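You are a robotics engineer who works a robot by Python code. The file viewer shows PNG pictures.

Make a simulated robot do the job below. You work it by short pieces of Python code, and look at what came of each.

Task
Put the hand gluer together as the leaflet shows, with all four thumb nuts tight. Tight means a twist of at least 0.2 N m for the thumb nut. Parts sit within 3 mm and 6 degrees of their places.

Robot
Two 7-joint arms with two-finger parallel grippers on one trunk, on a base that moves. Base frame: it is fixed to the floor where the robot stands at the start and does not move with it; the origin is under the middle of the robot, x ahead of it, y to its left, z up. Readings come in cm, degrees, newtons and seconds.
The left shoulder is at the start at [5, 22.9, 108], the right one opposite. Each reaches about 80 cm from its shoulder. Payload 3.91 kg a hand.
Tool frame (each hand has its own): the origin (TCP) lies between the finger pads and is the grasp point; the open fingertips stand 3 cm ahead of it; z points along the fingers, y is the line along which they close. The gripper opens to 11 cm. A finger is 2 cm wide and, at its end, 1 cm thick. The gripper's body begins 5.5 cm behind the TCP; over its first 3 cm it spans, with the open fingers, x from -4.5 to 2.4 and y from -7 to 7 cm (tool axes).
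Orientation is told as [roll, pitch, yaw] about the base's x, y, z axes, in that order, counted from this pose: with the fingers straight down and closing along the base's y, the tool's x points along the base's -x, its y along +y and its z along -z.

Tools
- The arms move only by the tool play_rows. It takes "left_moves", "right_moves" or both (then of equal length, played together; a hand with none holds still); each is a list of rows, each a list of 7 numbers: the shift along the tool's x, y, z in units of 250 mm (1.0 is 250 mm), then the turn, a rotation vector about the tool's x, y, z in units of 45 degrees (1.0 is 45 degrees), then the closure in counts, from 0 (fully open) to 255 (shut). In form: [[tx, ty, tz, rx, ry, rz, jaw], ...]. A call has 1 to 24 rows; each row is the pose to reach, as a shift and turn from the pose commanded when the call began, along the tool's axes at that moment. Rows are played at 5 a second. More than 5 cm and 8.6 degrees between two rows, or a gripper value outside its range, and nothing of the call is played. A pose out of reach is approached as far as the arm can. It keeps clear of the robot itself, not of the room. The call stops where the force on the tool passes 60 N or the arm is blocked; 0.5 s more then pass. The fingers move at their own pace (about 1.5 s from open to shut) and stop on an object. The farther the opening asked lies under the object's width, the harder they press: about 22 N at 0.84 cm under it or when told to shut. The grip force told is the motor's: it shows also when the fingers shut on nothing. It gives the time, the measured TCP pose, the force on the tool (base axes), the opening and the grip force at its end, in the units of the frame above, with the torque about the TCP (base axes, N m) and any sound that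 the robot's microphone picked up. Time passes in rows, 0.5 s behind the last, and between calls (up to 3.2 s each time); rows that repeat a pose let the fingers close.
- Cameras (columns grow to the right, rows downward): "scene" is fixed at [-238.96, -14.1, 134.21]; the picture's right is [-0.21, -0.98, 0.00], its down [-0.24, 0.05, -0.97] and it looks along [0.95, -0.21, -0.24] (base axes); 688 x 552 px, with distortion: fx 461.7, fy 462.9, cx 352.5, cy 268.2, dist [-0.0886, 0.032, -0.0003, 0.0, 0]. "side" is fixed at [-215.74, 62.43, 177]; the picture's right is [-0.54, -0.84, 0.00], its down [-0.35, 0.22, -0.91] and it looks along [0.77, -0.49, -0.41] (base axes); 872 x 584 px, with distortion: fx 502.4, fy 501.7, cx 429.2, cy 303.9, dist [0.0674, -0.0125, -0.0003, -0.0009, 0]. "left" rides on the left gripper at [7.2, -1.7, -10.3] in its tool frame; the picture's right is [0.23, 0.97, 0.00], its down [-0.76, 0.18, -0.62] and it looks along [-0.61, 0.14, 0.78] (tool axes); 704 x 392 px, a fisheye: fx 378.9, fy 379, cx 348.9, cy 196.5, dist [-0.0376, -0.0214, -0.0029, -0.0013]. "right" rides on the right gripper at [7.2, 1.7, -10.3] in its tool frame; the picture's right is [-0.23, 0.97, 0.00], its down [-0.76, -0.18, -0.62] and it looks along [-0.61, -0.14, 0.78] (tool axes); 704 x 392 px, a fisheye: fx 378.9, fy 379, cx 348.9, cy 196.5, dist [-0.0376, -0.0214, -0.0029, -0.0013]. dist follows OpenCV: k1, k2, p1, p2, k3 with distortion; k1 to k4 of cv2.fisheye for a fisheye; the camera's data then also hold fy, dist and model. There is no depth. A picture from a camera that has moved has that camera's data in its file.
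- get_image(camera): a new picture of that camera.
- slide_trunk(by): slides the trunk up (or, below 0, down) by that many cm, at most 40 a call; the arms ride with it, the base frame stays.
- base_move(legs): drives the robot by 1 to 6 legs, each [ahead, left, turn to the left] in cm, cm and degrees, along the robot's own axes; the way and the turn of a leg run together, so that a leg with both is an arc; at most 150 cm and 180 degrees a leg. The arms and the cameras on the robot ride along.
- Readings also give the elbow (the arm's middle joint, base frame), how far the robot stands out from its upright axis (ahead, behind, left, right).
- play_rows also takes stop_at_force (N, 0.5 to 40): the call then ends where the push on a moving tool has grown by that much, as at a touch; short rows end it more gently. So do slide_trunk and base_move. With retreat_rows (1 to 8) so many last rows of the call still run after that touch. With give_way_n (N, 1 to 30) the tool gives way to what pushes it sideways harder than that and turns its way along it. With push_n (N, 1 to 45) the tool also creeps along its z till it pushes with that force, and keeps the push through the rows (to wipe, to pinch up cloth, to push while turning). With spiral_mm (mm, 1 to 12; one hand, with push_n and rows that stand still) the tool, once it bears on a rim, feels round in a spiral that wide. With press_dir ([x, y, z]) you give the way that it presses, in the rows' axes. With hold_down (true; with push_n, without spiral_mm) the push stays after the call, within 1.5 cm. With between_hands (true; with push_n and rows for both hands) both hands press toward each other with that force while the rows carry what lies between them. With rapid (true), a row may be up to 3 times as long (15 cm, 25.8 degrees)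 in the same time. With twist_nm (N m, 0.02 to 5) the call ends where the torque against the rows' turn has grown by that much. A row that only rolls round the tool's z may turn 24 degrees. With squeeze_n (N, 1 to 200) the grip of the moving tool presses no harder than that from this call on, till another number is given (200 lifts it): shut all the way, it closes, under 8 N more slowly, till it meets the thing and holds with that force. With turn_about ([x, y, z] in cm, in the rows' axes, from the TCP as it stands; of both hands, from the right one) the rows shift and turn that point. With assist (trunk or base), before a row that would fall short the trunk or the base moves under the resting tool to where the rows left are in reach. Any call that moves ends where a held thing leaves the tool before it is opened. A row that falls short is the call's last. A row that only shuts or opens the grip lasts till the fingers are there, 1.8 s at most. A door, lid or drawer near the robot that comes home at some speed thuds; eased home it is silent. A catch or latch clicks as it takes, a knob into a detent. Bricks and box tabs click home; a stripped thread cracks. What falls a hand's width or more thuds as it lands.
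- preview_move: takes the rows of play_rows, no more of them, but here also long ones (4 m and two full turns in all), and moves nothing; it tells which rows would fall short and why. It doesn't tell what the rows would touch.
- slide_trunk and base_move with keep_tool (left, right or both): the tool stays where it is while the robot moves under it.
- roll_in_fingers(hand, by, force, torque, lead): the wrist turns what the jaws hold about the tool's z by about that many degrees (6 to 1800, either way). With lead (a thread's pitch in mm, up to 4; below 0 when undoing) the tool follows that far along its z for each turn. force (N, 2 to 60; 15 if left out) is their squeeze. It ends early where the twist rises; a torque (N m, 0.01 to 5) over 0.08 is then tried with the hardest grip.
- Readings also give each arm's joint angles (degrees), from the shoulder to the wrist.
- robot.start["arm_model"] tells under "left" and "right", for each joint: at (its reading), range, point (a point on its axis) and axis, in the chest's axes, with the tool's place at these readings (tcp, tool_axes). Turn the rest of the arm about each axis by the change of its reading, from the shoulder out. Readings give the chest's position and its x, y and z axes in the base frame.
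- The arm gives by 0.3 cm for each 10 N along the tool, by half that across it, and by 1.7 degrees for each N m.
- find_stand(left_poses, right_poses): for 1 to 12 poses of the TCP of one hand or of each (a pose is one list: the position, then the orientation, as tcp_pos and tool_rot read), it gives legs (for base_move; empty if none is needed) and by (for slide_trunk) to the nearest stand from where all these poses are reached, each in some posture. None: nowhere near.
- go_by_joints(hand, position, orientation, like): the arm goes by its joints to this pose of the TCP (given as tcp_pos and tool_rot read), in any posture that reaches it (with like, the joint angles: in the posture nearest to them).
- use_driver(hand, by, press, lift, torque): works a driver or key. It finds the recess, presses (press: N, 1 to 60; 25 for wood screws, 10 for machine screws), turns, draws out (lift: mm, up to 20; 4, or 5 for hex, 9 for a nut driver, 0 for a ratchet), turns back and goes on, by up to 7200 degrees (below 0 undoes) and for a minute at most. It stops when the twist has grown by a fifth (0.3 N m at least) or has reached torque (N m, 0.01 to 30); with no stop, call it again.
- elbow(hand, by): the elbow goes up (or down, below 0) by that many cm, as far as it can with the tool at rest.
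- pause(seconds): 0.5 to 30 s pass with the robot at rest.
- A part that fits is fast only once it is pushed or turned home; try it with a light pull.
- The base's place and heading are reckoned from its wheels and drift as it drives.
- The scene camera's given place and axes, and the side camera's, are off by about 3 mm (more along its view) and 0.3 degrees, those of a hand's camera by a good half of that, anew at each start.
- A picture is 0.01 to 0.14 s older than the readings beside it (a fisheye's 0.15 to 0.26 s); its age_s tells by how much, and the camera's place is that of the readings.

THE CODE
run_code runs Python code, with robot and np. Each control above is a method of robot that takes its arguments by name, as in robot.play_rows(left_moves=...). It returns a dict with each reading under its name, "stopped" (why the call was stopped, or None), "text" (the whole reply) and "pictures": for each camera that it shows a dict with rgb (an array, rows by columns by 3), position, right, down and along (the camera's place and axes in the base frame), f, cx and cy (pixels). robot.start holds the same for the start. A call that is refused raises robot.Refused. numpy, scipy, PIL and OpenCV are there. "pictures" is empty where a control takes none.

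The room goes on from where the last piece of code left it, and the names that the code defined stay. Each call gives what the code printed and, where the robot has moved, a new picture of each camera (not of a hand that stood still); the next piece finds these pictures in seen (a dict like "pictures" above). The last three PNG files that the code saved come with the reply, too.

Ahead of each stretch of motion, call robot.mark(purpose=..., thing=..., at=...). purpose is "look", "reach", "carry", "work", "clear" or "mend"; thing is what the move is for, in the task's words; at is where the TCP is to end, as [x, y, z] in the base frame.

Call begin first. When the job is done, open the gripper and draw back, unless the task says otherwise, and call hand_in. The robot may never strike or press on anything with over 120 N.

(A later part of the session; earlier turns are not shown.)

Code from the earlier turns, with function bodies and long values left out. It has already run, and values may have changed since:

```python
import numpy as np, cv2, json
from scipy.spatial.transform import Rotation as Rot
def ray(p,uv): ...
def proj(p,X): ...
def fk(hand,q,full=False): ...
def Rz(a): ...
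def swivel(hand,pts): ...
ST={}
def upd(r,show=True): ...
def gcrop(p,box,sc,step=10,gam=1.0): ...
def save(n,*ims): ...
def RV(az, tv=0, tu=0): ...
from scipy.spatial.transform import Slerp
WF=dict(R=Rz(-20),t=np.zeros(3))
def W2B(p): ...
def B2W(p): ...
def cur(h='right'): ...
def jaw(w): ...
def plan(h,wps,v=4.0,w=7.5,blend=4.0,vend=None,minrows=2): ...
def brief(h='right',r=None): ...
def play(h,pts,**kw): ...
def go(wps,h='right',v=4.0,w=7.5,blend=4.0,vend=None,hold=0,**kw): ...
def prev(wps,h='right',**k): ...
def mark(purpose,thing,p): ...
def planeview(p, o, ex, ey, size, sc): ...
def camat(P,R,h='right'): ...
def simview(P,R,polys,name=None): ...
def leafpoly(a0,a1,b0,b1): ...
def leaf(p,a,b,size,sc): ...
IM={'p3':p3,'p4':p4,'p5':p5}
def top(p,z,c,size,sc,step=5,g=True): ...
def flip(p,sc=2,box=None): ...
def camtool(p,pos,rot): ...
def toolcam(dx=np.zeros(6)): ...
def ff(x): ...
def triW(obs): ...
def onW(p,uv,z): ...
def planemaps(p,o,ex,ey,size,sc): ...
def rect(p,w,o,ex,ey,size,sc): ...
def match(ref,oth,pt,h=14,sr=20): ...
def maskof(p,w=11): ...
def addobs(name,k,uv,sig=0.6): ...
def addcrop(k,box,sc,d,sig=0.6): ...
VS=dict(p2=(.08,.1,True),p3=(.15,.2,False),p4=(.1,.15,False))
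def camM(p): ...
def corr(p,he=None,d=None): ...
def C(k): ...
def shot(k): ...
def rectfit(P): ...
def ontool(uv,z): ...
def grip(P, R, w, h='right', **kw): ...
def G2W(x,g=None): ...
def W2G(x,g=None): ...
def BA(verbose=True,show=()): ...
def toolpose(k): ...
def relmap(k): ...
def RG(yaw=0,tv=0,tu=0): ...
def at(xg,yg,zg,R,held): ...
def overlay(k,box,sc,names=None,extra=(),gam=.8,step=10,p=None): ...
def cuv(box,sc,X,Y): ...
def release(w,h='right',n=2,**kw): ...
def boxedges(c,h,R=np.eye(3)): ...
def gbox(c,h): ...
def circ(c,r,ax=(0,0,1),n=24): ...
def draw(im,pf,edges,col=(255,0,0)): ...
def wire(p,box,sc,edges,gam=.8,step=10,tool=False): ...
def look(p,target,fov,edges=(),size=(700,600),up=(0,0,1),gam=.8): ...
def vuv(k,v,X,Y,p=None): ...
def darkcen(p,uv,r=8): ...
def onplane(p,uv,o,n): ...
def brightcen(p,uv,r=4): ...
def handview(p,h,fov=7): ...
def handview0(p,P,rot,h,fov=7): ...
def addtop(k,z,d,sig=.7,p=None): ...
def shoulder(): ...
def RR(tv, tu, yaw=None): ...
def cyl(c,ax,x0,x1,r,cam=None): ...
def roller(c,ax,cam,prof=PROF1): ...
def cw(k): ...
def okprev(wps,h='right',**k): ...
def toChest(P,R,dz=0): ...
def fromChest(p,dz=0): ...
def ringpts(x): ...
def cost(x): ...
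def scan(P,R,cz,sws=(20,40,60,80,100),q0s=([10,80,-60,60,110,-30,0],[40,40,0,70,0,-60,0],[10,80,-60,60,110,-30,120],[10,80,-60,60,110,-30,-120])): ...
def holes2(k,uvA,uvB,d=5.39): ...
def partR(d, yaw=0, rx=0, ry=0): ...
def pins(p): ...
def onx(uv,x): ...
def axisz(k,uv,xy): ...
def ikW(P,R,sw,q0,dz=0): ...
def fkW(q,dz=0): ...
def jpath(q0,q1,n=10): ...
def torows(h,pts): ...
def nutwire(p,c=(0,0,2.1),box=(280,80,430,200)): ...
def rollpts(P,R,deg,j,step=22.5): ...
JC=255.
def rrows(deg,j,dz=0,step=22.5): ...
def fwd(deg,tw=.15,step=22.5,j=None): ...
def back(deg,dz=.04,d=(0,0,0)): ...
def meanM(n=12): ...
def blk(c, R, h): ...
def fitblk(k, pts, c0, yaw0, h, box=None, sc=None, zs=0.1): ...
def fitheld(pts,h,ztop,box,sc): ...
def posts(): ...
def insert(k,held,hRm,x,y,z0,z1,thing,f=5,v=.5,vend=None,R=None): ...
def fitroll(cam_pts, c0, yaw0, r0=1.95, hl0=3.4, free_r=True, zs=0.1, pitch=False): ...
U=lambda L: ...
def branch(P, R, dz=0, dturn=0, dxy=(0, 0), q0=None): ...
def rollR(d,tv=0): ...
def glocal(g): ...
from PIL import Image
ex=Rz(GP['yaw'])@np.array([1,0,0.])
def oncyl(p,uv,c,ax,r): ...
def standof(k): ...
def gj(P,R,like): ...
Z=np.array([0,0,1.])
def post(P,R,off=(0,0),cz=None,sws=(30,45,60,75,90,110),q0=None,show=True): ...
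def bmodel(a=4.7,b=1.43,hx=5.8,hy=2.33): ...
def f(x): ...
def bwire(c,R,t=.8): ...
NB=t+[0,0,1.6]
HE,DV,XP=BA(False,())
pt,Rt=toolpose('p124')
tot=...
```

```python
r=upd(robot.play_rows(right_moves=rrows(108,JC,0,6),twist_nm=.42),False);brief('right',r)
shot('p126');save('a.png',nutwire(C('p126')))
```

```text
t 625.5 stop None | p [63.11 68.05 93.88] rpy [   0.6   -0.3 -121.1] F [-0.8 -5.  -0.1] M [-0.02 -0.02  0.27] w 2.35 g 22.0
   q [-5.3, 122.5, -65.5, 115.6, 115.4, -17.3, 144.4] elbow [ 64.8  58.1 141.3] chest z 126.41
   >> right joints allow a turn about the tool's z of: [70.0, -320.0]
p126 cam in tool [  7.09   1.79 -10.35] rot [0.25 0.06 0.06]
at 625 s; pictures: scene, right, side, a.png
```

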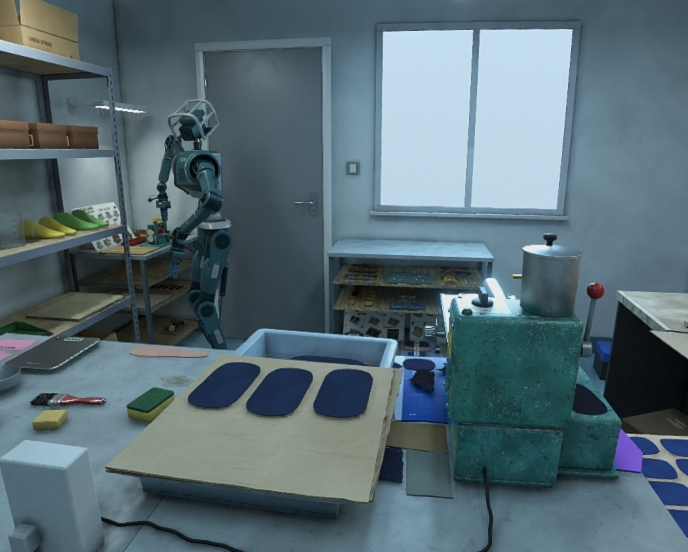

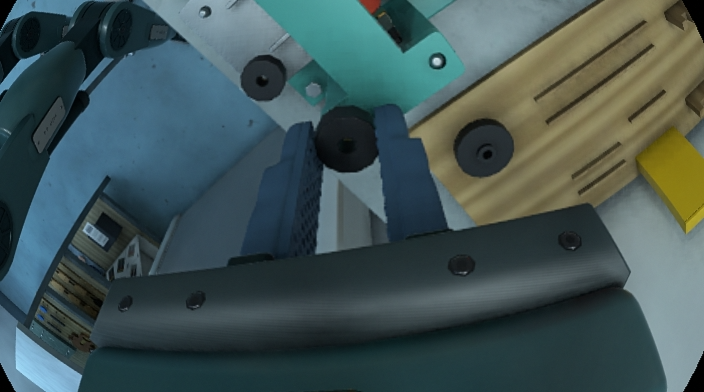

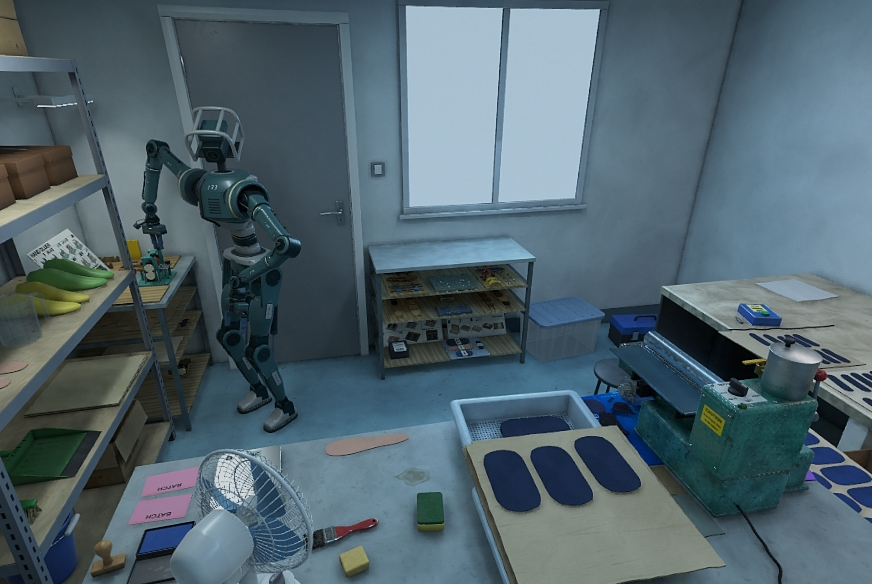

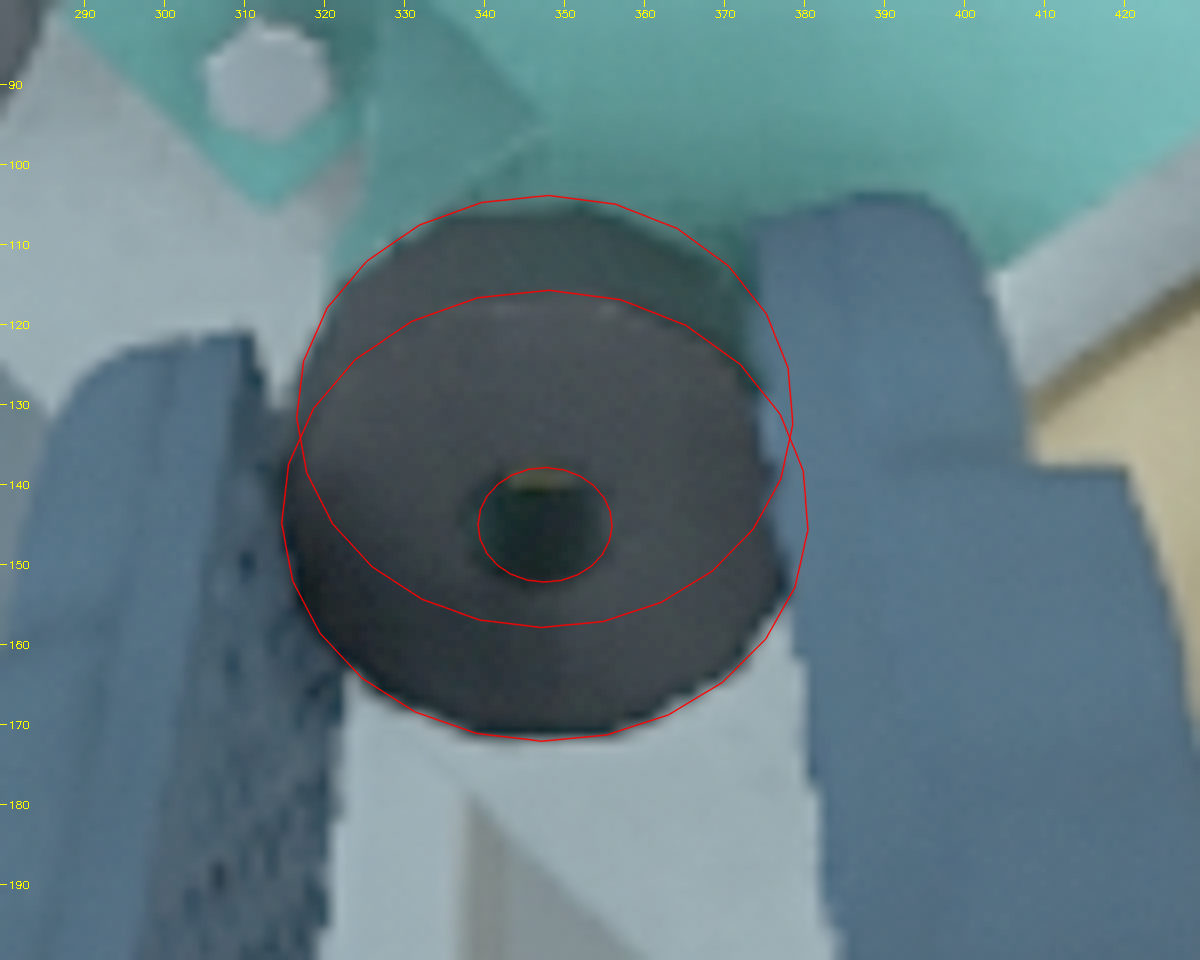

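```python
p0,R0_=cur();s=R0_.T@np.array([0,-.06,0])/25
rows=[[float(s[0]),float(s[1]),0,*x[3:]] for x in rrows(15,JC,0,5)]
r=upd(robot.play_rows(right_moves=rows),False);brief('right',r)
# the wheel, from the pictures at hand
P=np.array([77.6,71.05,77.8]);o=[]
for k in ('p105','p106','p107','p88','p89','p97','p98','p126'):
    p=C(k);D=np.linalg.norm(P-B2W(p['position']));o.append(look(p,P,np.degrees(8/D),(),(345,345),gam=.55)[0])
Image.fromarray(np.vstack([np.hstack(o[:4]),np.hstack(o[4:])])).save('a.png')
```

```text
t 626.4 stop None | p [63.09 68.05 93.88] rpy [   0.6   -0.3 -135.9] F [ 1.1 -2.6  0.8] M [-0.08 -0.03  0.3 ] w 2.35 g 21.9
   q [-9.0, 123.5, -63.9, 115.7, 119.8, -15.2, 156.2] elbow [ 64.3  58.8 141.6] chest z 126.41
   >> right joints allow a turn about the tool's z of: [50.0, -340.0]
at 626 s; pictures: scene, right, side, a.png
```

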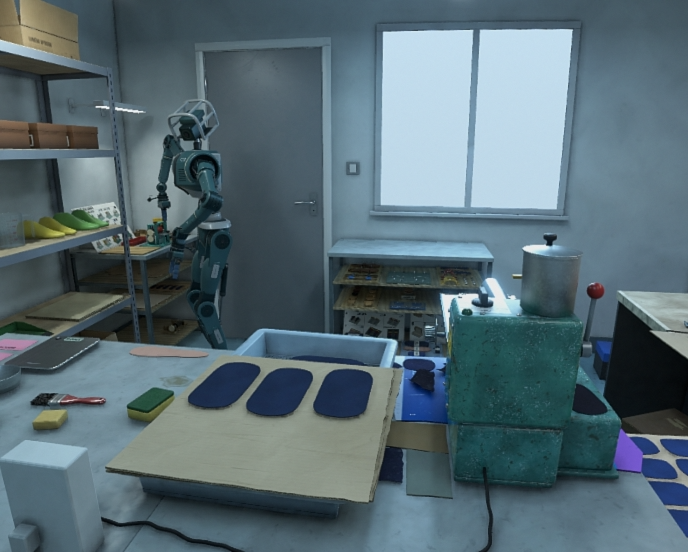

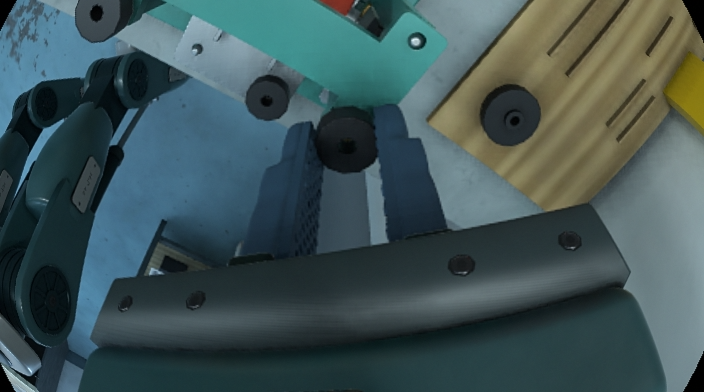

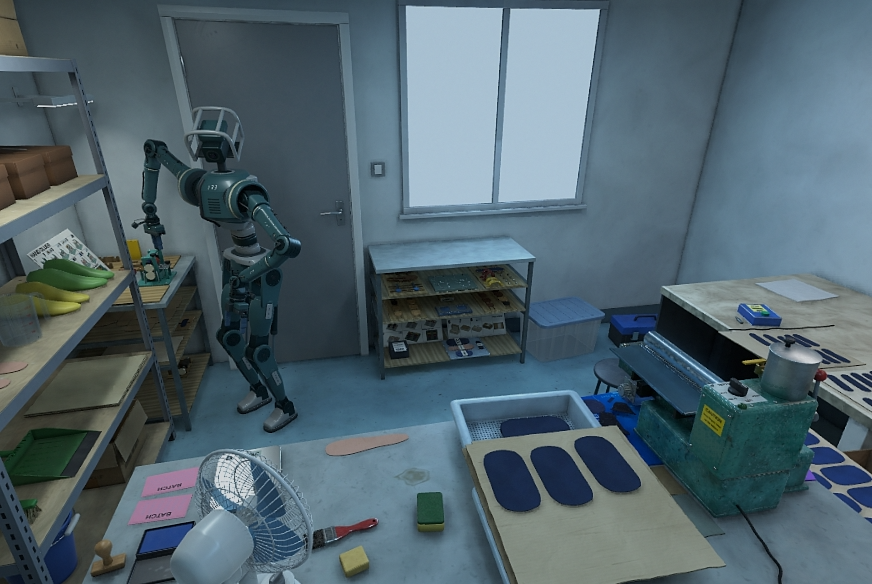

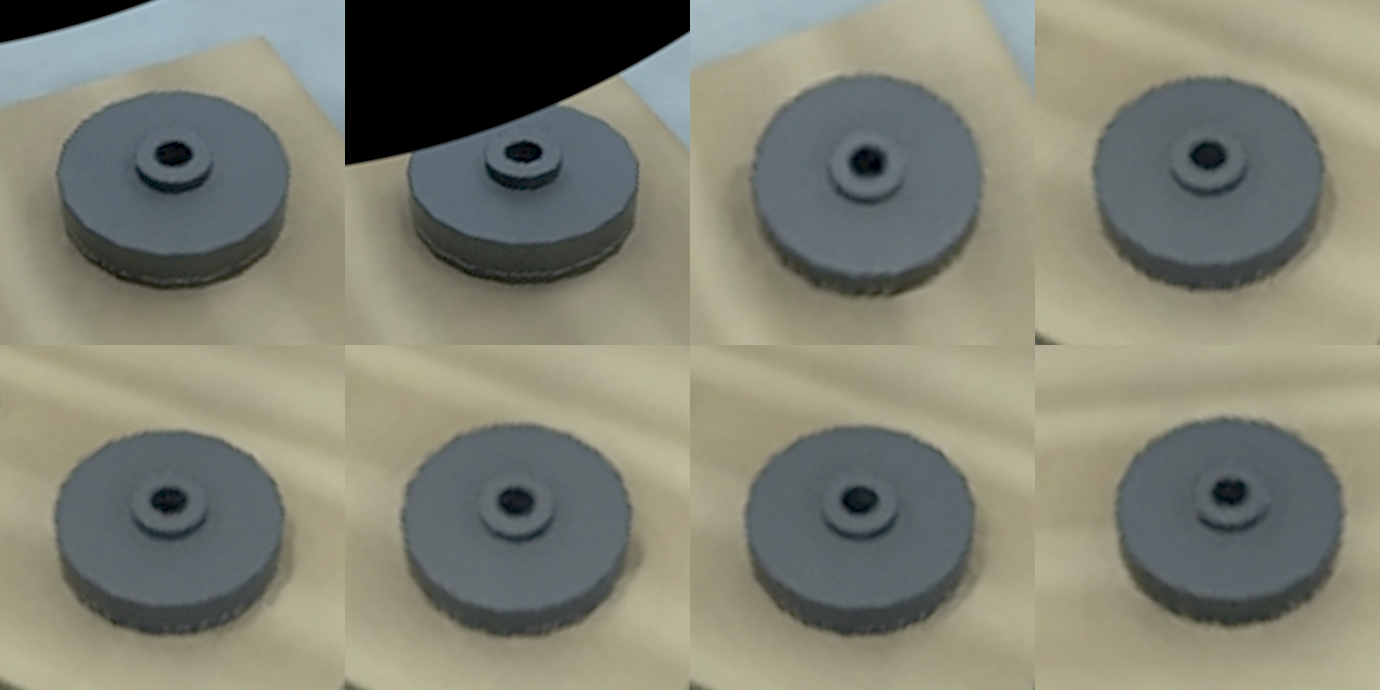

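```python
a=top(C('p105'),78.1,(77.65,71.05),(8,8),85,1);b=top(C('p89'),78.1,(77.65,71.05),(8,8),85,1)
save('a.png',(255*(a/255.)**.6).astype(np.uint8),(255*(b/255.)**.6).astype(np.uint8))
save('b.png',leaf(C('p119'),-7.5,-9.5,(13,11),55),leaf(C('p108'),15,-9.5,(13,11),55))
```

```text
at 626 s; pictures: a.png, b.png
```

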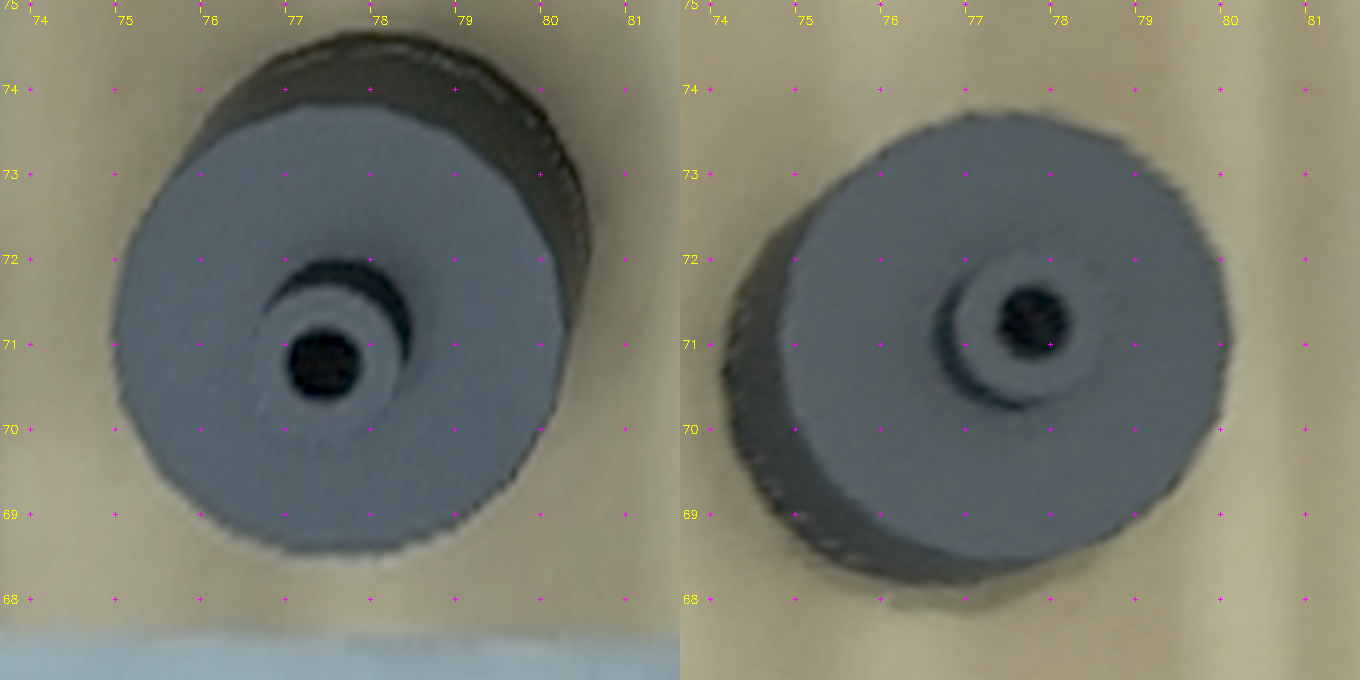

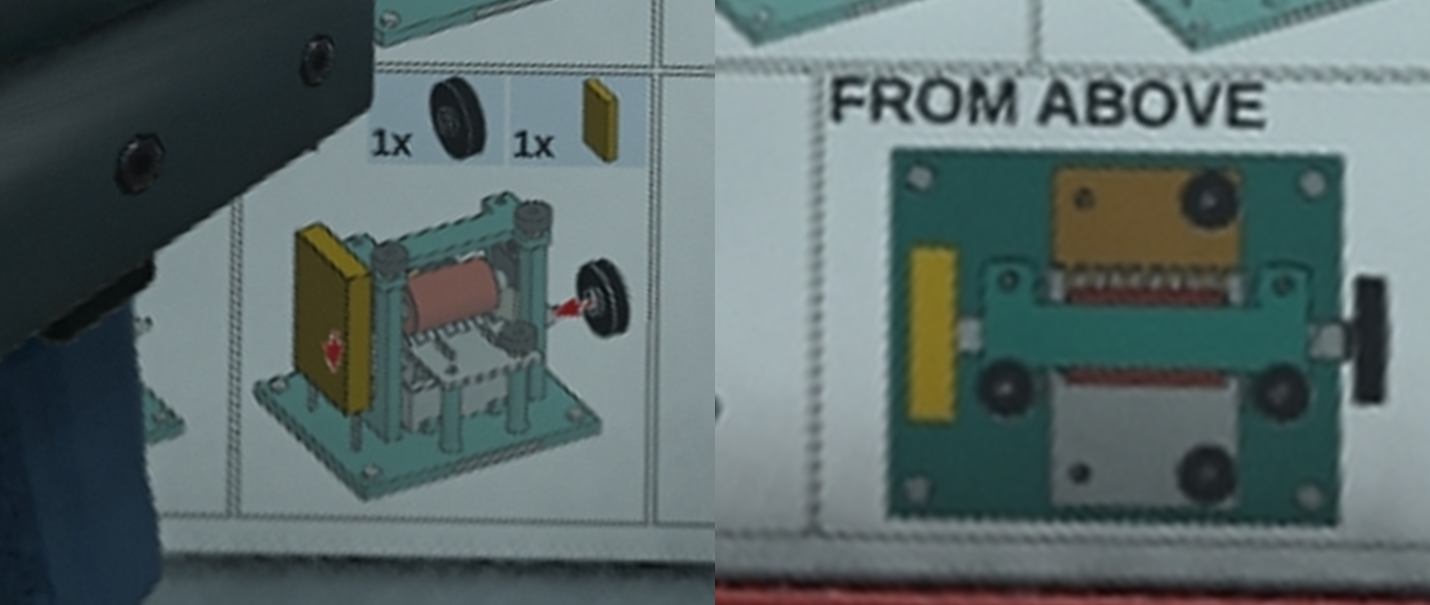

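```python
ks=['p88','p89','p97','p98','p105','p107','p126']
uvs={}
for k in ks:
    p=C(k);uvs[k]=darkcen(p,proj(p,W2B([77.6,71.05,78.5])),6)
def tri(obs):
    A=np.zeros((3,3));b=np.zeros(3)
    for k,uv in obs.items():
        p=C(k);d=WF['R'].T@ray(p,uv);d/=np.linalg.norm(d);M=np.eye(3)-np.outer(d,d);A+=M;b+=M@B2W(p['position'])
    X=np.linalg.solve(A,b);return X,{k:np.round(proj(C(k),W2B(X))-uv,1).tolist() for k,uv in obs.items()}
print(tri(uvs))
# outline of the top face, radial profile
from scipy.ndimage import map_coordinates,gaussian_filter
for k,c0 in (('p89',(77.47,71.08)),('p105',(77.63,71.17)),('p107',None),('p98',None)):
    p=C(k);g=gaussian_filter(p['rgb'].astype(float),(.5,.5,0));g=g[...,2]-g[...,0]*.9
    c0=np.array(c0 if c0 else (77.55,71.1));an=np.arange(0,360,2.);rs=np.arange(2.3,3.0,.01);rr=[]
    for a in an:
        X=np.array([[*(c0+r*np.array([np.cos(np.radians(a)),np.sin(np.radians(a))])),78.1] for r in rs]);uv=proj(p,X@WF['R'].T+WF['t'])
        v=map_coordinates(g,[uv[:,1],uv[:,0]],order=3);d=-np.gradient(v);i=np.argmax(d);rr.append(rs[i])
    rr=np.array(rr);A=np.c_[np.ones(len(an)),np.cos(np.radians(an)),np.sin(np.radians(an)),np.cos(np.radians(2*an)),np.sin(np.radians(2*an))];co=np.linalg.lstsq(A,rr,rcond=None)[0];e=np.clip(rr-A@co,-.06,.06)
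    F=[(n,round(abs(np.mean(e*np.exp(-1j*n*np.radians(an))))*2,3),round(-np.degrees(np.angle(np.mean(e*np.exp(-1j*n*np.radians(an)))))/n%(360/n),1)) for n in (12,14,16,18,20,24)]
    print(k,np.round(co,2),[tuple(map(float,x)) for x in F])
save('a.png',*[look(C(k),G2W([8.6,0,4.35]),16,cyl(G2W([0,0,4.35]),ex,7,8.6,.8,B2W(C(k)['position']))+cyl(G2W([0,0,4.35]),ex,8.6,9.75,.42,B2W(C(k)['position'])),(460,460))[0] for k in ('p89','p98','p122')])
```

```text
(array([77.56, 71.01, 78.5 ]), {'p88': [0.2, -0.4], 'p89': [-1.3, -0.7], 'p97': [-0.5, -0.5], 'p98': [-0.8, -0.9], 'p105': [1.1, 0.8], 'p107': [1.6, -0.4], 'p126': [3.4, -4.6]})
p89 [ 2.65 -0.01  0.01 -0.01  0.01] [(12.0, 0.008, 3.1), (14.0, 0.002, 14.1), (16.0, 0.006, 1.7), (18.0, 0.012, 0.4), (20.0, 0.011, 2.5), (24.0, 0.004, 1.3)]
p105 [ 2.66 -0.02 -0.03 -0.01  0.01] [(12.0, 0.002, 1.4), (14.0, 0.003, 6.0), (16.0, 0.004, 1.8), (18.0, 0.007, 18.3), (20.0, 0.004, 7.9), (24.0, 0.005, 11.1)]
p107 [ 2.64  0.01  0.14 -0.01  0.  ] [(12.0, 0.002, 25.7), (14.0, 0.005, 14.8), (16.0, 0.004, 3.2), (18.0, 0.012, 18.0), (20.0, 0.005, 5.1), (24.0, 0.003, 12.2)]
p98 [ 2.66 -0.05  0.    0.    0.01] [(12.0, 0.006, 2.1), (14.0, 0.004, 17.1), (16.0, 0.007, 9.4), (18.0, 0.013, 2.0), (20.0, 0.01, 3.9), (24.0, 0.001, 14.5)]
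at 626 s; pictures: a.png
```

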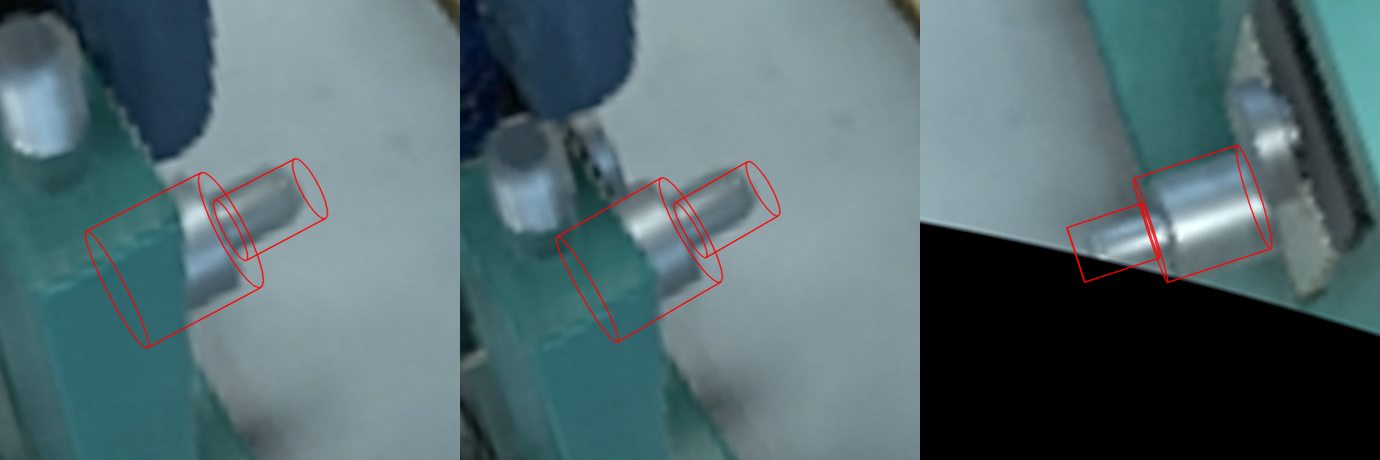

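```python
WC=np.array([77.56,71.01,77.45])
def Rw(phi,lean,camup):
    # fingers lean by 'lean' toward azimuth phi; camera on the far/up side or the near/down side
    return Rz(phi-90)@RV(180 if camup else 0,lean,0)
def rollh(phi,a): return Rot.from_rotvec(np.radians(a)*np.array([np.cos(np.radians(phi)),np.sin(np.radians(phi)),0])).as_matrix()
def keys(phi,C2,a):
    w1=np.array([.65,0,2.65]);w2=np.array([.2,0,2.25])
    R1=Rw(phi,45,False);R2=rollh(phi,a)@Rw(phi,45,True);R3=rollh(phi,a)@Rw(phi,-20,True);R4=RG(90,0,-20)
    return [('pick',WC-R1@w1,R1),('stand',C2-R2@w1,R2),('regrip',C2-R3@w2,R3),('insert',G2W([9.5,0,4.4])-R4@w2,R4)]
for cz in (126.4,116):
    print('chest',cz)
    for n,P,R in keys(70,np.array([77,68.5,79.45]),10):
        print(' ',n,np.round(P,1),'wrist',np.round(P-19*R[:,2],1));post(P,R,(0,0),cz,sws=(20,45,70,100,130,160))
```

```text
chest 126.4
  pick [77.1 69.7 79.8] wrist [72.5 57.1 93.2]
     (20, [-14, 2, 81, 88, 37, -48, -34], [51, 36, 96])
     (45, [-30, 7, 64, 88, 40, -37, -14], [58, 32, 100])
     (70, [-45, 16, 49, 88, 35, -26, 13], [64, 30, 105])
     (100, [-59, 32, 33, 88, 5, -18, 68], [71, 33, 112])
  stand [76.4 66.2 80.8] wrist [74.  52.8 94.1]
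     (20, [-14, -1, 89, 91, 49, -58, 141], [50, 35, 96])
     (45, [-31, 2, 71, 91, 57, -43, 155], [56, 29, 100])
     (70, [-47, 10, 55, 91, 61, -27, 171], [63, 27, 105])
     (100, [-63, 24, 38, 91, 39, -9, -144], [70, 29, 112])
  regrip [77.6 68.9 81.6] wrist [82.7 74.  99.2]
     (20, [-6, 41, 71, 46, 20, -106, 158], [63, 52, 104])
     (45, [-17, 45, 56, 46, 45, -101, 166], [66, 50, 106])
     (70, [-28, 51, 41, 46, 68, -93, 172], [69, 49, 110])
     (130, [-44, 72, -1, 46, 125, -70, 169], [71, 54, 118])
     (160, [-21, 83, -52, 46, 156, -63, 159], [70, 58, 121])
  insert [67.4 70.1 83.4] wrist [ 73.9  70.  101.3]
     (20, [-10, 22, 70, 81, 35, -108, -116], [58, 45, 99])
     (45, [-26, 29, 58, 81, 57, -96, -104], [64, 42, 102])
     (70, [-41, 39, 47, 81, 75, -81, -98], [70, 41, 108])
     (100, [-60, 53, 37, 81, 98, -61, -96], [74, 44, 116])
chest 116
  pick [77.1 69.7 79.8] wrist [72.5 57.1 93.2]
     (20, [-16, 3, 84, 106, 34, -65, -23], [52, 36, 86])
     (45, [-35, 8, 70, 106, 39, -53, -4], [59, 30, 91])
     (70, [-53, 16, 58, 106, 38, -40, 17], [66, 28, 98])
  stand [76.4 66.2 80.8] wrist [74.  52.8 94.1]
     (20, [-16, 0, 92, 109, 46, -72, 155], [52, 34, 86])
     (45, [-36, 2, 77, 109, 54, -57, 170], [58, 28, 91])
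     (70, [-58, 11, 62, 109, 58, -37, -172], [65, 24, 99])
  regrip [77.6 68.9 81.6] wrist [82.7 74.  99.2]
  insert [67.4 70.1 83.4] wrist [ 73.9  70.  101.3]
     (45, [-31, 34, 66, 94, 65, -108, -94], [67, 42, 94])
     (70, [-52, 42, 61, 94, 82, -91, -89], [72, 40, 102])
at 626 s; pictures: none, as the robot has not moved
```

```python
def postall(P,R,cz=None,sws=(30,55,80,105,130,155)):
    dz=(cz or ST['chest position'][2])-ST['chest position'][2]
    for sw in sws:
        o=[]
        for q0 in ([-30,20,60,90,40,-40,0],[-30,20,60,90,40,-40,140],[-30,20,60,90,40,-40,-140],[0,100,-60,90,120,-40,100],[0,100,-60,90,-100,-40,-100],[0,100,-60,90,60,40,100],[-40,50,20,90,-60,30,100]):
            q,e,s=ikW(P,R,sw,q0,dz)
            if e<.05 and abs(s-sw)<6 and not any(np.abs(q-x).max()<12 for x in o): o.append(q)
        if o: print('    ',sw,'elb',np.round(fkW(o[0],dz)[2][3]).astype(int).tolist(),[np.round(x).astype(int).tolist() for x in o][:3])
w1=np.array([-.65,0,2.65]);w2=np.array([-.1,0,2.25])
for phi in (60,80):
    R1=Rw(phi,45,True);print('pick',phi,np.round(WC-R1@w1-19*R1[:,2],1));postall(WC-R1@w1,R1)
C2=np.array([77.5,69.5,79.43])
for a in (10,-10):
    R2=rollh(70,a)@Rw(70,45,False);R3=rollh(70,a)@Rw(70,-8,False)
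    print('stand',a,np.round(C2-R2@w1-19*R2[:,2],1));postall(C2-R2@w1,R2,sws=(30,55,80))
    print('regrip',a,np.round(C2-R3@w2-19*R3[:,2],1));postall(C2-R3@w2,R3,sws=(30,55,80))
R4=RG(-90,0,-8);print('insert');postall(G2W([9.5,0,4.4])-R4@w2,R4,sws=(30,55,80))
```

```text
pick 60 [70.1 58.2 93.2]
     30 elb [52, 34, 97] [[-19, 2, 72, 91, 24, -42, 172]]
     55 elb [60, 31, 101] [[-36, 10, 54, 91, 19, -34, -158], [-36, 10, 54, 91, -161, 34, 22]]
     80 elb [67, 32, 107] [[-49, 22, 40, 91, 8, -30, -125]]
     105 elb [72, 36, 113] [[-60, 37, 27, 91, -7, -29, -88]]
pick 80 [75.  56.4 93.2]
     30 elb [55, 35, 98] [[-20, 5, 78, 84, 51, -49, 136], [-20, 5, 78, 84, -129, 49, -44]]
     55 elb [61, 31, 102] [[-36, 11, 61, 84, 58, -35, 150], [-36, 11, 61, 84, -122, 35, -30]]
     80 elb [67, 31, 107] [[-50, 21, 46, 84, 60, -20, 169], [-50, 21, 46, 84, -120, 20, -11]]
     105 elb [72, 34, 113] [[-61, 34, 32, 84, 26, -7, -138], [-61, 34, 32, 84, -154, 7, 42]]
stand 10 [74.5 53.8 94.1]
     30 elb [53, 33, 97] [[-21, 1, 81, 89, 52, -51, -32]]
     55 elb [59, 29, 102] [[-37, 6, 64, 89, 59, -36, -18]]
     80 elb [66, 28, 107] [[-52, 16, 48, 89, 61, -21, 0]]
regrip 10 [ 81.9  70.9 100.2]
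     30 elb [64, 47, 103] [[-15, 36, 70, 59, 33, -99, -16]]
     55 elb [68, 45, 106] [[-29, 41, 56, 59, 56, -90, -8]]
     80 elb [71, 45, 111] [[-42, 49, 44, 59, 77, -78, -3]]
stand -10 [69.7 55.6 94.1]
     30 elb [51, 32, 97] [[-21, -2, 73, 96, 27, -42, -24]]
     55 elb [59, 29, 101] [[-38, 5, 56, 96, 21, -34, 4]]
     80 elb [66, 29, 107] [[-52, 17, 42, 96, 7, -29, 39]]
regrip -10 [ 75.   73.4 100.2]
     30 elb [61, 47, 101] [[-13, 31, 61, 70, 15, -99, -6]]
     55 elb [67, 45, 105] [[-27, 39, 49, 70, 36, -92, 7]]
     80 elb [71, 46, 111] [[-40, 49, 37, 70, 56, -82, 17]]
insert
     30 elb [59, 42, 99] [[-17, 22, 61, 90, 33, -102, 74]]
     55 elb [66, 40, 104] [[-33, 31, 50, 90, 52, -90, 87], [145, 147, -132, 90, 55, -88, 89], [145, 147, -132, 90, -125, 88, -91]]
     80 elb [71, 41, 111] [[-48, 44, 41, 90, 68, -74, 96], [132, 136, -139, 90, 68, -74, 96], [132, 136, -139, 90, -112, 74, -84]]
at 626 s; pictures: none, as the robot has not moved
```

```python
p0,R0_=cur()
R1=Rw(80,45,True);P1=WC-R1@w1;PH=P1-R1[:,2]*3+[0,0,2.5]
qb,e,s=ikW(PH,R1,62,[-36,11,61,84,58,-35,150]);print(PH,np.round(qb),e)
for Pa,Ra in ((p0+[0,0,4],R0_),(p0+[7,0,4],R0_),(p0+[9,-1,3],RV(-150,15,0))):
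    qa,e,s=ikW(Pa,Ra,160,ST['right_joint angles']);print(np.round(qa),e,s);jpath(qa,qb)
print(swivel('right',fk('right',ST['right_joint angles'],True)[2]))
```

```text
[76.95 67.53 84.4 ] [-44.   9.  61.  96.  57. -37. 159.] 4.0506357207761243e-13
[  2. 128. -68. 118. 120. -23. 155.] 9.595871677581886e-13 159.99999999998852
0.0 tcp [63.1 68.1 97.9] tip [63.1 68.1 94.9] z [ 0.01  0.   -1.  ] cam [ 59.  74. 108.] elb [ 65.  55. 144.] wr [ 63.  68. 117.]
0.1 tcp [54.6 70.  93.7] tip [54.2 70.  90.7] z [-0.15 -0.01 -0.99] cam [ 51.  76. 104.] elb [ 66.  59. 139.] wr [ 57.  70. 112.]
0.2 tcp [46.4 71.3 91.2] tip [45.4 71.2 88.4] z [-0.32 -0.01 -0.95] cam [ 44.  76. 103.] elb [ 68.  60. 133.] wr [ 52.  72. 109.]
0.3 tcp [39.4 72.6 90.7] tip [38.  72.7 88. ] z [-0.48  0.02 -0.88] cam [ 39.  77. 103.] elb [ 68.  60. 126.] wr [ 49.  72. 107.]
0.4 tcp [34.9 74.8 91.4] tip [33.1 75.1 89.1] z [-0.62  0.1  -0.78] cam [ 37.  78. 103.] elb [ 69.  59. 120.] wr [ 47.  73. 106.]
0.5 tcp [33.7 77.8 92.5] tip [31.6 78.5 90.5] z [-0.7   0.22 -0.68] cam [ 38.  80. 104.] elb [ 69.  56. 115.] wr [ 47.  74. 105.]
0.6 tcp [36.3 81.  93. ] tip [34.2 82.2 91.2] z [-0.7   0.39 -0.6 ] cam [ 41.  82. 105.] elb [ 69.  51. 111.] wr [ 50.  74. 104.]
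0.7 tcp [42.9 83.2 92.2] tip [41.1 84.9 90.5] z [-0.61  0.56 -0.56] cam [ 48.  82. 104.] elb [ 68.  46. 107.] wr [ 54.  73. 103.]
0.8 tcp [52.8 82.7 89.9] tip [51.6 84.8 88.2] z [-0.42  0.7  -0.58] cam [ 58.  80. 101.] elb [ 67.  40. 105.] wr [ 61.  69. 101.]
0.9 tcp [64.8 77.8 86.9] tip [64.3 80.  85. ] z [-0.17  0.76 -0.63] cam [68. 75. 99.] elb [ 65.  34. 104.] wr [68. 63. 99.]
1.0 tcp [76.9 67.5 84.4] tip [77.3 69.6 82.3] z [ 0.12  0.7  -0.71] cam [78. 65. 97.] elb [ 62.  28. 104.] wr [75. 54. 98.]
[ 12. 126. -81. 109. 132. -27. 133.] 4.705150260147644e-14 160.00000000000006
0.0 tcp [70.1 68.1 97.9] tip [70.1 68.1 94.9] z [ 0.01  0.   -1.  ] cam [ 66.  74. 108.] elb [ 67.  53. 143.] wr [ 70.  68. 117.]
0.1 tcp [60.7 71.3 93.1] tip [60.4 71.3 90.1] z [-0.13 -0.02 -0.99] cam [ 57.  77. 104.] elb [ 68.  57. 138.] wr [ 63.  72. 112.]
0.2 tcp [51.2 72.9 89.8] tip [50.4 72.8 86.9] z [-0.28 -0.03 -0.96] cam [ 49.  78. 101.] elb [ 68.  59. 132.] wr [ 57.  73. 108.]
0.3 tcp [42.9 73.9 88.5] tip [41.5 73.8 85.8] z [-0.45 -0.01 -0.89] cam [ 42.  78. 100.] elb [ 69.  60. 126.] wr [ 51.  74. 106.]
0.4 tcp [36.9 75.3 88.8] tip [35.1 75.4 86.4] z [-0.59  0.05 -0.81] cam [ 38.  79. 101.] elb [ 69.  59. 120.] wr [ 48.  74. 104.]
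0.5 tcp [34.2 77.6 89.9] tip [32.1 78.1 87.8] z [-0.69  0.17 -0.71] cam [ 37.  80. 102.] elb [ 68.  56. 114.] wr [ 47.  74. 103.]
0.6 tcp [35.7 80.4 90.7] tip [33.6 81.4 88.8] z [-0.71  0.33 -0.62] cam [ 40.  82. 102.] elb [ 68.  52. 110.] wr [ 49.  74. 102.]
0.7 tcp [41.6 82.6 90.2] tip [39.7 84.2 88.4] z [-0.64  0.51 -0.58] cam [ 47.  82. 102.] elb [ 67.  47. 106.] wr [ 54.  73. 101.]
0.8 tcp [51.3 82.3 88.4] tip [50.  84.3 86.6] z [-0.46  0.66 -0.59] cam [ 56.  80. 100.] elb [ 66.  41. 104.] wr [ 60.  70. 100.]
0.9 tcp [63.8 77.7 85.9] tip [63.2 79.9 84. ] z [-0.2   0.74 -0.64] cam [67. 75. 98.] elb [ 64.  34. 103.] wr [68. 64. 98.]
1.0 tcp [76.9 67.5 84.4] tip [77.3 69.6 82.3] z [ 0.12  0.7  -0.71] cam [78. 65. 97.] elb [ 62.  28. 104.] wr [75. 54. 98.]
[ 24. 128. -97. 113. 132.  -8. 139.] 9.04240398339309e-13 159.99999999991468
0.0 tcp [72.1 67.1 96.9] tip [72.1 67.8 94. ] z [-0.    0.26 -0.97] cam [ 70.  71. 109.] elb [ 70.  49. 142.] wr [ 72.  62. 115.]
0.1 tcp [61.7 71.9 93. ] tip [61.2 72.6 90.1] z [-0.18  0.22 -0.96] cam [ 60.  76. 105.] elb [ 69.  55. 138.] wr [ 65.  68. 111.]
0.2 tcp [50.9 74.1 90.3] tip [49.9 74.5 87.5] z [-0.36  0.16 -0.92] cam [ 50.  77. 102.] elb [ 69.  58. 132.] wr [ 58.  71. 108.]
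0.3 tcp [41.3 74.8 89.3] tip [39.7 75.2 86.8] z [-0.53  0.13 -0.84] cam [ 42.  78. 102.] elb [ 69.  60. 126.] wr [ 51.  72. 105.]
0.4 tcp [34.1 75.8 90.1] tip [32.1 76.2 87.9] z [-0.67  0.15 -0.73] cam [ 37.  78. 102.] elb [ 68.  59. 120.] wr [ 47.  73. 104.]
0.5 tcp [30.7 77.7 91.6] tip [28.4 78.4 89.8] z [-0.75  0.22 -0.62] cam [ 35.  79. 103.] elb [ 68.  57. 114.] wr [ 45.  73. 103.]
0.6 tcp [31.8 80.7 92.6] tip [29.5 81.7 91. ] z [-0.77  0.36 -0.53] cam [ 38.  81. 104.] elb [ 67.  53. 110.] wr [ 46.  74. 103.]
0.7 tcp [37.8 83.3 91.9] tip [35.8 84.9 90.5] z [-0.69  0.54 -0.49] cam [ 44.  82. 103.] elb [ 67.  48. 106.] wr [ 51.  73. 101.]
0.8 tcp [48.4 83.4 89.5] tip [46.9 85.4 87.9] z [-0.5   0.69 -0.52] cam [ 54.  81. 101.] elb [ 66.  42. 104.] wr [58. 70. 99.]
0.9 tcp [62.2 78.6 86.3] tip [61.6 80.9 84.5] z [-0.22  0.76 -0.61] cam [66. 76. 98.] elb [ 64.  35. 103.] wr [66. 64. 98.]
1.0 tcp [76.9 67.5 84.4] tip [77.3 69.6 82.3] z [ 0.12  0.7  -0.71] cam [78. 65. 97.] elb [ 62.  28. 104.] wr [75. 54. 98.]
166.1494292168949
at 626 s; pictures: none, as the robot has not moved
```

```python
def seqprev(wps,n=24):
    pts=plan('right',wps,v=4,w=8,blend=1);idx=np.unique(np.linspace(0,len(pts)-1,n+1)[1:].round().astype(int));sub=[pts[i] for i in idx]
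    rows=torows('right',sub)
    try: t=robot.preview_move(right_moves=rows)['text']
    except Exception as e: t='REFUSED '+str(e)
    print(len(pts),t);return sub
def slerp(Ra,Rb,t): return Slerp([0,1],Rot.from_matrix([Ra,Rb]))(t).as_matrix()
wA1=np.array([.65,0,2.65]);wA2=np.array([.2,0,2.25])
def seqA(phi,a,C2,L=22,upto=9):
    R1=Rw(phi,45,False);P1=WC-R1@wA1
    R2=rollh(phi,a)@Rw(phi,45,True);P2=C2-R2@wA1
    R3=rollh(phi,a)@Rw(phi,-L,True);R4=RG(90,0,-L)
    Rm=R1@Rz(-90)
    w=[(p0+[0,0,3.5],R0_),(p0+[9,-1,3],RV(-95,15,5)),(P1-3*R1[:,2]+[0,0,3],R1),(P1,R1),(P1+[0,0,4.5],Rm),(P2,R2),(C2-R3@wA2,R3),(C2-R3@wA2+[0,0,3],R3),(G2W([12,0,4.4])-R4@wA2,R4),(G2W([9.5,0,4.4])-R4@wA2,R4)]
    return w[:upto+1]
for phi in (55,70):
    for a in (10,-10):
        print(phi,a);sub=seqprev(seqA(phi,a,np.array([77.5,69.5,79.43])))
print('to pick');sub=seqprev(seqA(70,-10,np.array([77.5,69.5,79.43]),upto=3))
```

```text
55 10
57 every row is in reach
55 -10
59 every row is in reach
70 10
60 every row is in reach
70 -10
62 right hand would fall short: row 16, 17, 18 (row 16: joint 7 at its end (1 is at the shoulder); short by 0.5 cm and 36.0 degrees; another posture of the arm reaches the last pose; with assist the robot looks for a place from which the rows are in reach)
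to pick
20 every row is in reach
at 626 s; pictures: scene, side
```

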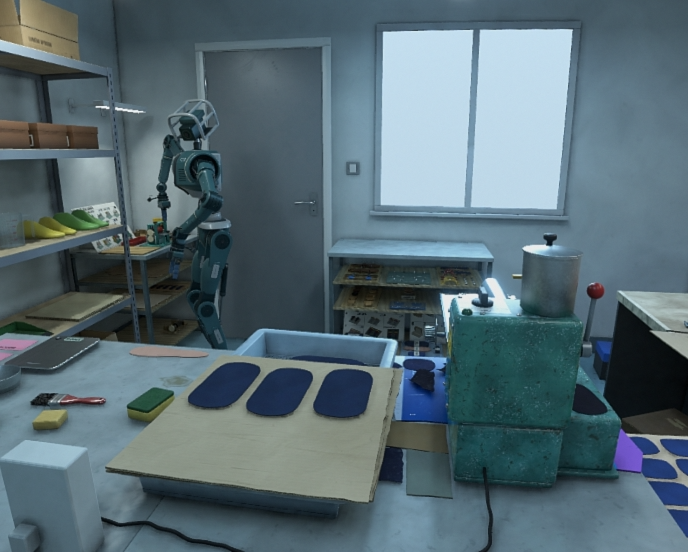

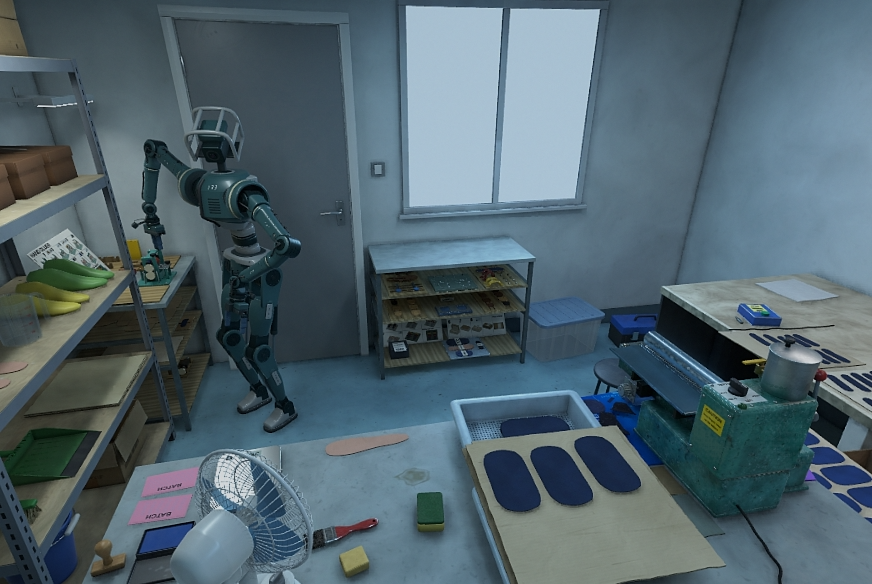

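```python
PHI=60;R1=Rw(PHI,45,False);P1=WC-R1@wA1;PH=P1-2*R1[:,2]+[0,0,3]
p0,R0_=cur()
wp=[(p0+[0,0,3.5],R0_,jaw(3.6)),(p0+[9,-1,3],RV(-95,14,8),jaw(5.5)),(PH+[0,0,2.5],R1,jaw(6.5)),(PH,R1,None)]
sub=seqprev(seqA(PHI,10,np.array([77.5,69.5,79.43])))
if okprev(wp,blend=2.5):
    mark('clear','thumb nut',p0+[0,0,3.5])
    release(3.5)
    mark('reach','hand wheel',P1)
    go(wp,blend=2.5,hold=3)
    shot('p127');Image.fromarray(IM['p127']['rgb']).resize((1408,784),Image.LANCZOS).save('a.png')
```

```text
58 every row is in reach
20 rows: every row is in reach
t 627.1 stop None | p [63.05 68.08 93.9 ] rpy [   0.8    0.2 -136.8] F [1.1 0.3 0.4] M [-0.    0.03  0.01] w 3.56 g 0.0
   q [-9.1, 123.6, -64.0, 115.9, 119.9, -14.4, 156.7] elbow [ 64.   58.7 141.6] chest z 126.41
   >> right_mean force: [-0.07, -0.89, 0.22]
   >> right joints allow a turn about the tool's z of: [50.0, -340.0]
t 631.6 stop None | p [76.08 68.53 84.24] rpy [ -0.  -44.8 -29.6] F [ 0.9 -0.3  0.6] M [-0.01 -0.03  0.  ] w 6.44 g 0.1
   q [-52.0, 99.1, -47.2, 101.9, 156.2, 54.0, 8.8] elbow [ 67.   61.5 127.2] chest z 126.41
   >> right_mean force: [-0.06, -0.04, -0.22]
   >> right joints allow a turn about the tool's z of: [170.0, -180.0]
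p127 cam in tool [  7.03   1.64 -10.21] rot [0.15 0.13 0.18]
at 632 s; pictures: scene, right, side, a.png
```

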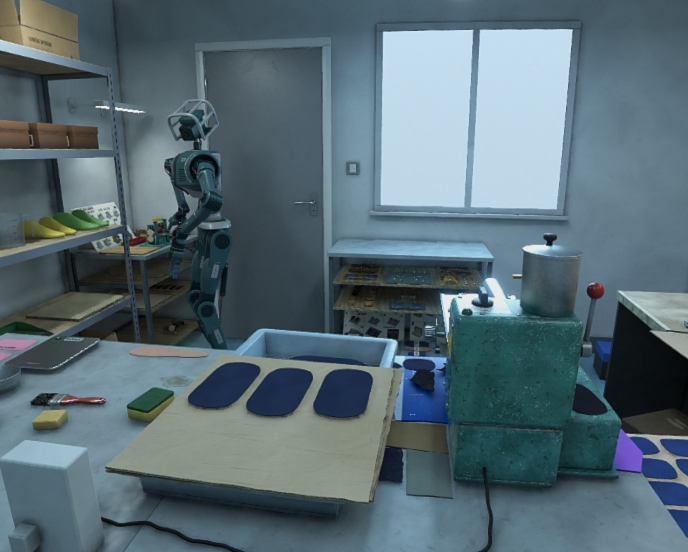

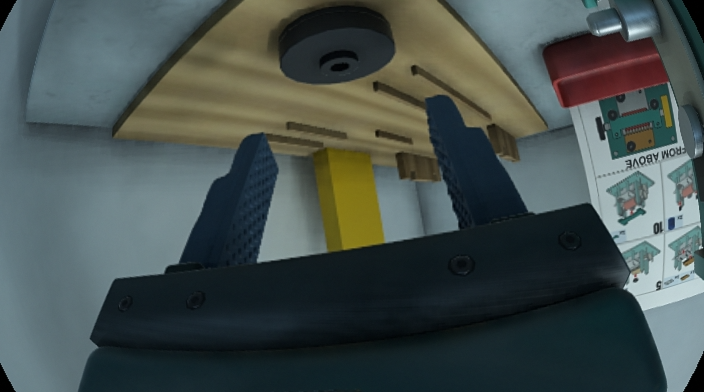

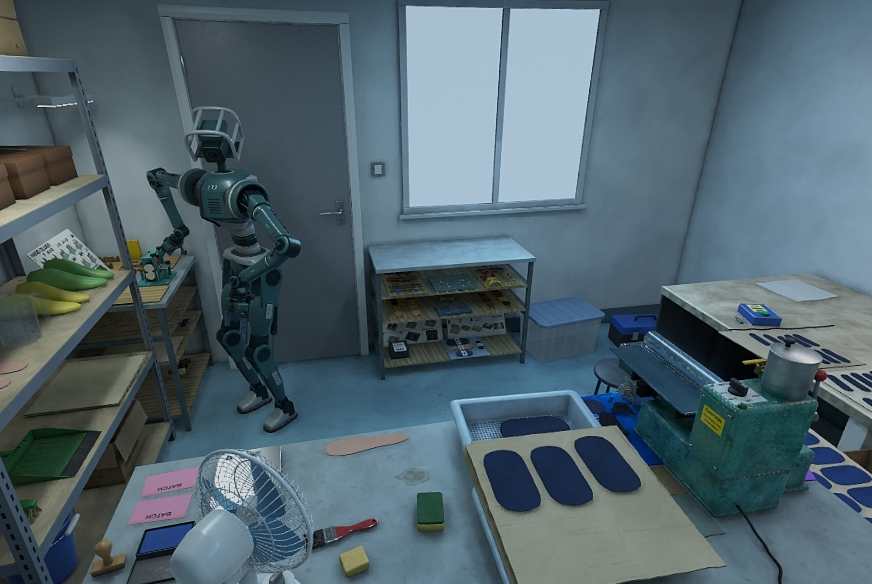

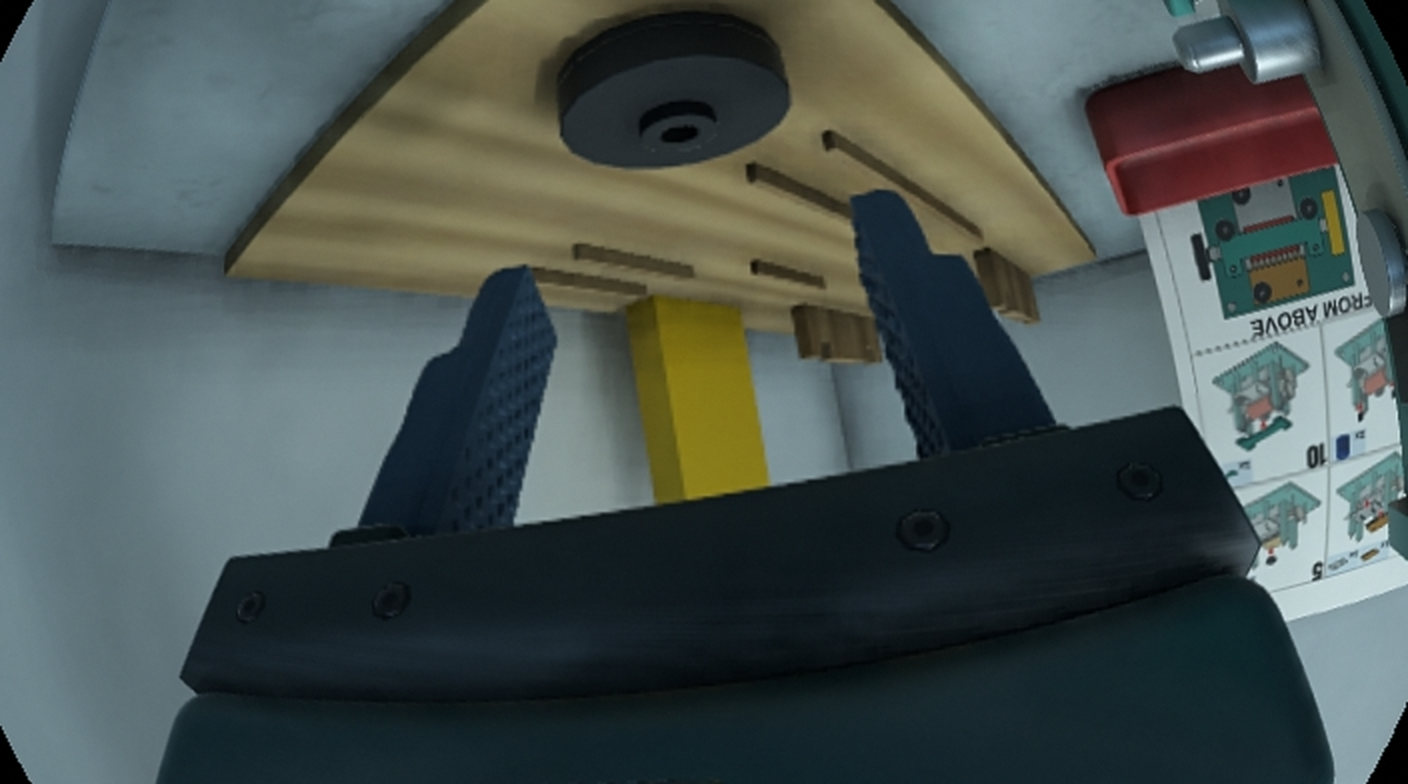

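```python
def wheelwire(c,ax,cam,ph=None,r=2.66):
    # c: centre of the disc's hub-side face, ax: toward the hub
    c=np.array(c,float);ax=np.array(ax,float)
    return cyl(c,ax,-WT,0,r,cam)+cyl(c,ax,0,WH,.9,cam)+circ(c+ax*WH,.45,ax)
WT,WH=1.3,.4
p=C('p127');cc=B2W(p['position'])
save('a.png',gcrop(p,(270,0,405,95),5.1,10,.5),wire(p,(270,0,405,95),5.1,wheelwire([77.56,71.01,78.1],Z,cc),gam=.5))
save('b.png',wire(p,(575,0,675,60),7,cyl(G2W([0,0,4.35]),ex,7,8.42,.8,cc)+cyl(G2W([0,0,4.35]),ex,8.42,9.55,.39,cc)))
```

```text
at 632 s; pictures: a.png, b.png
```

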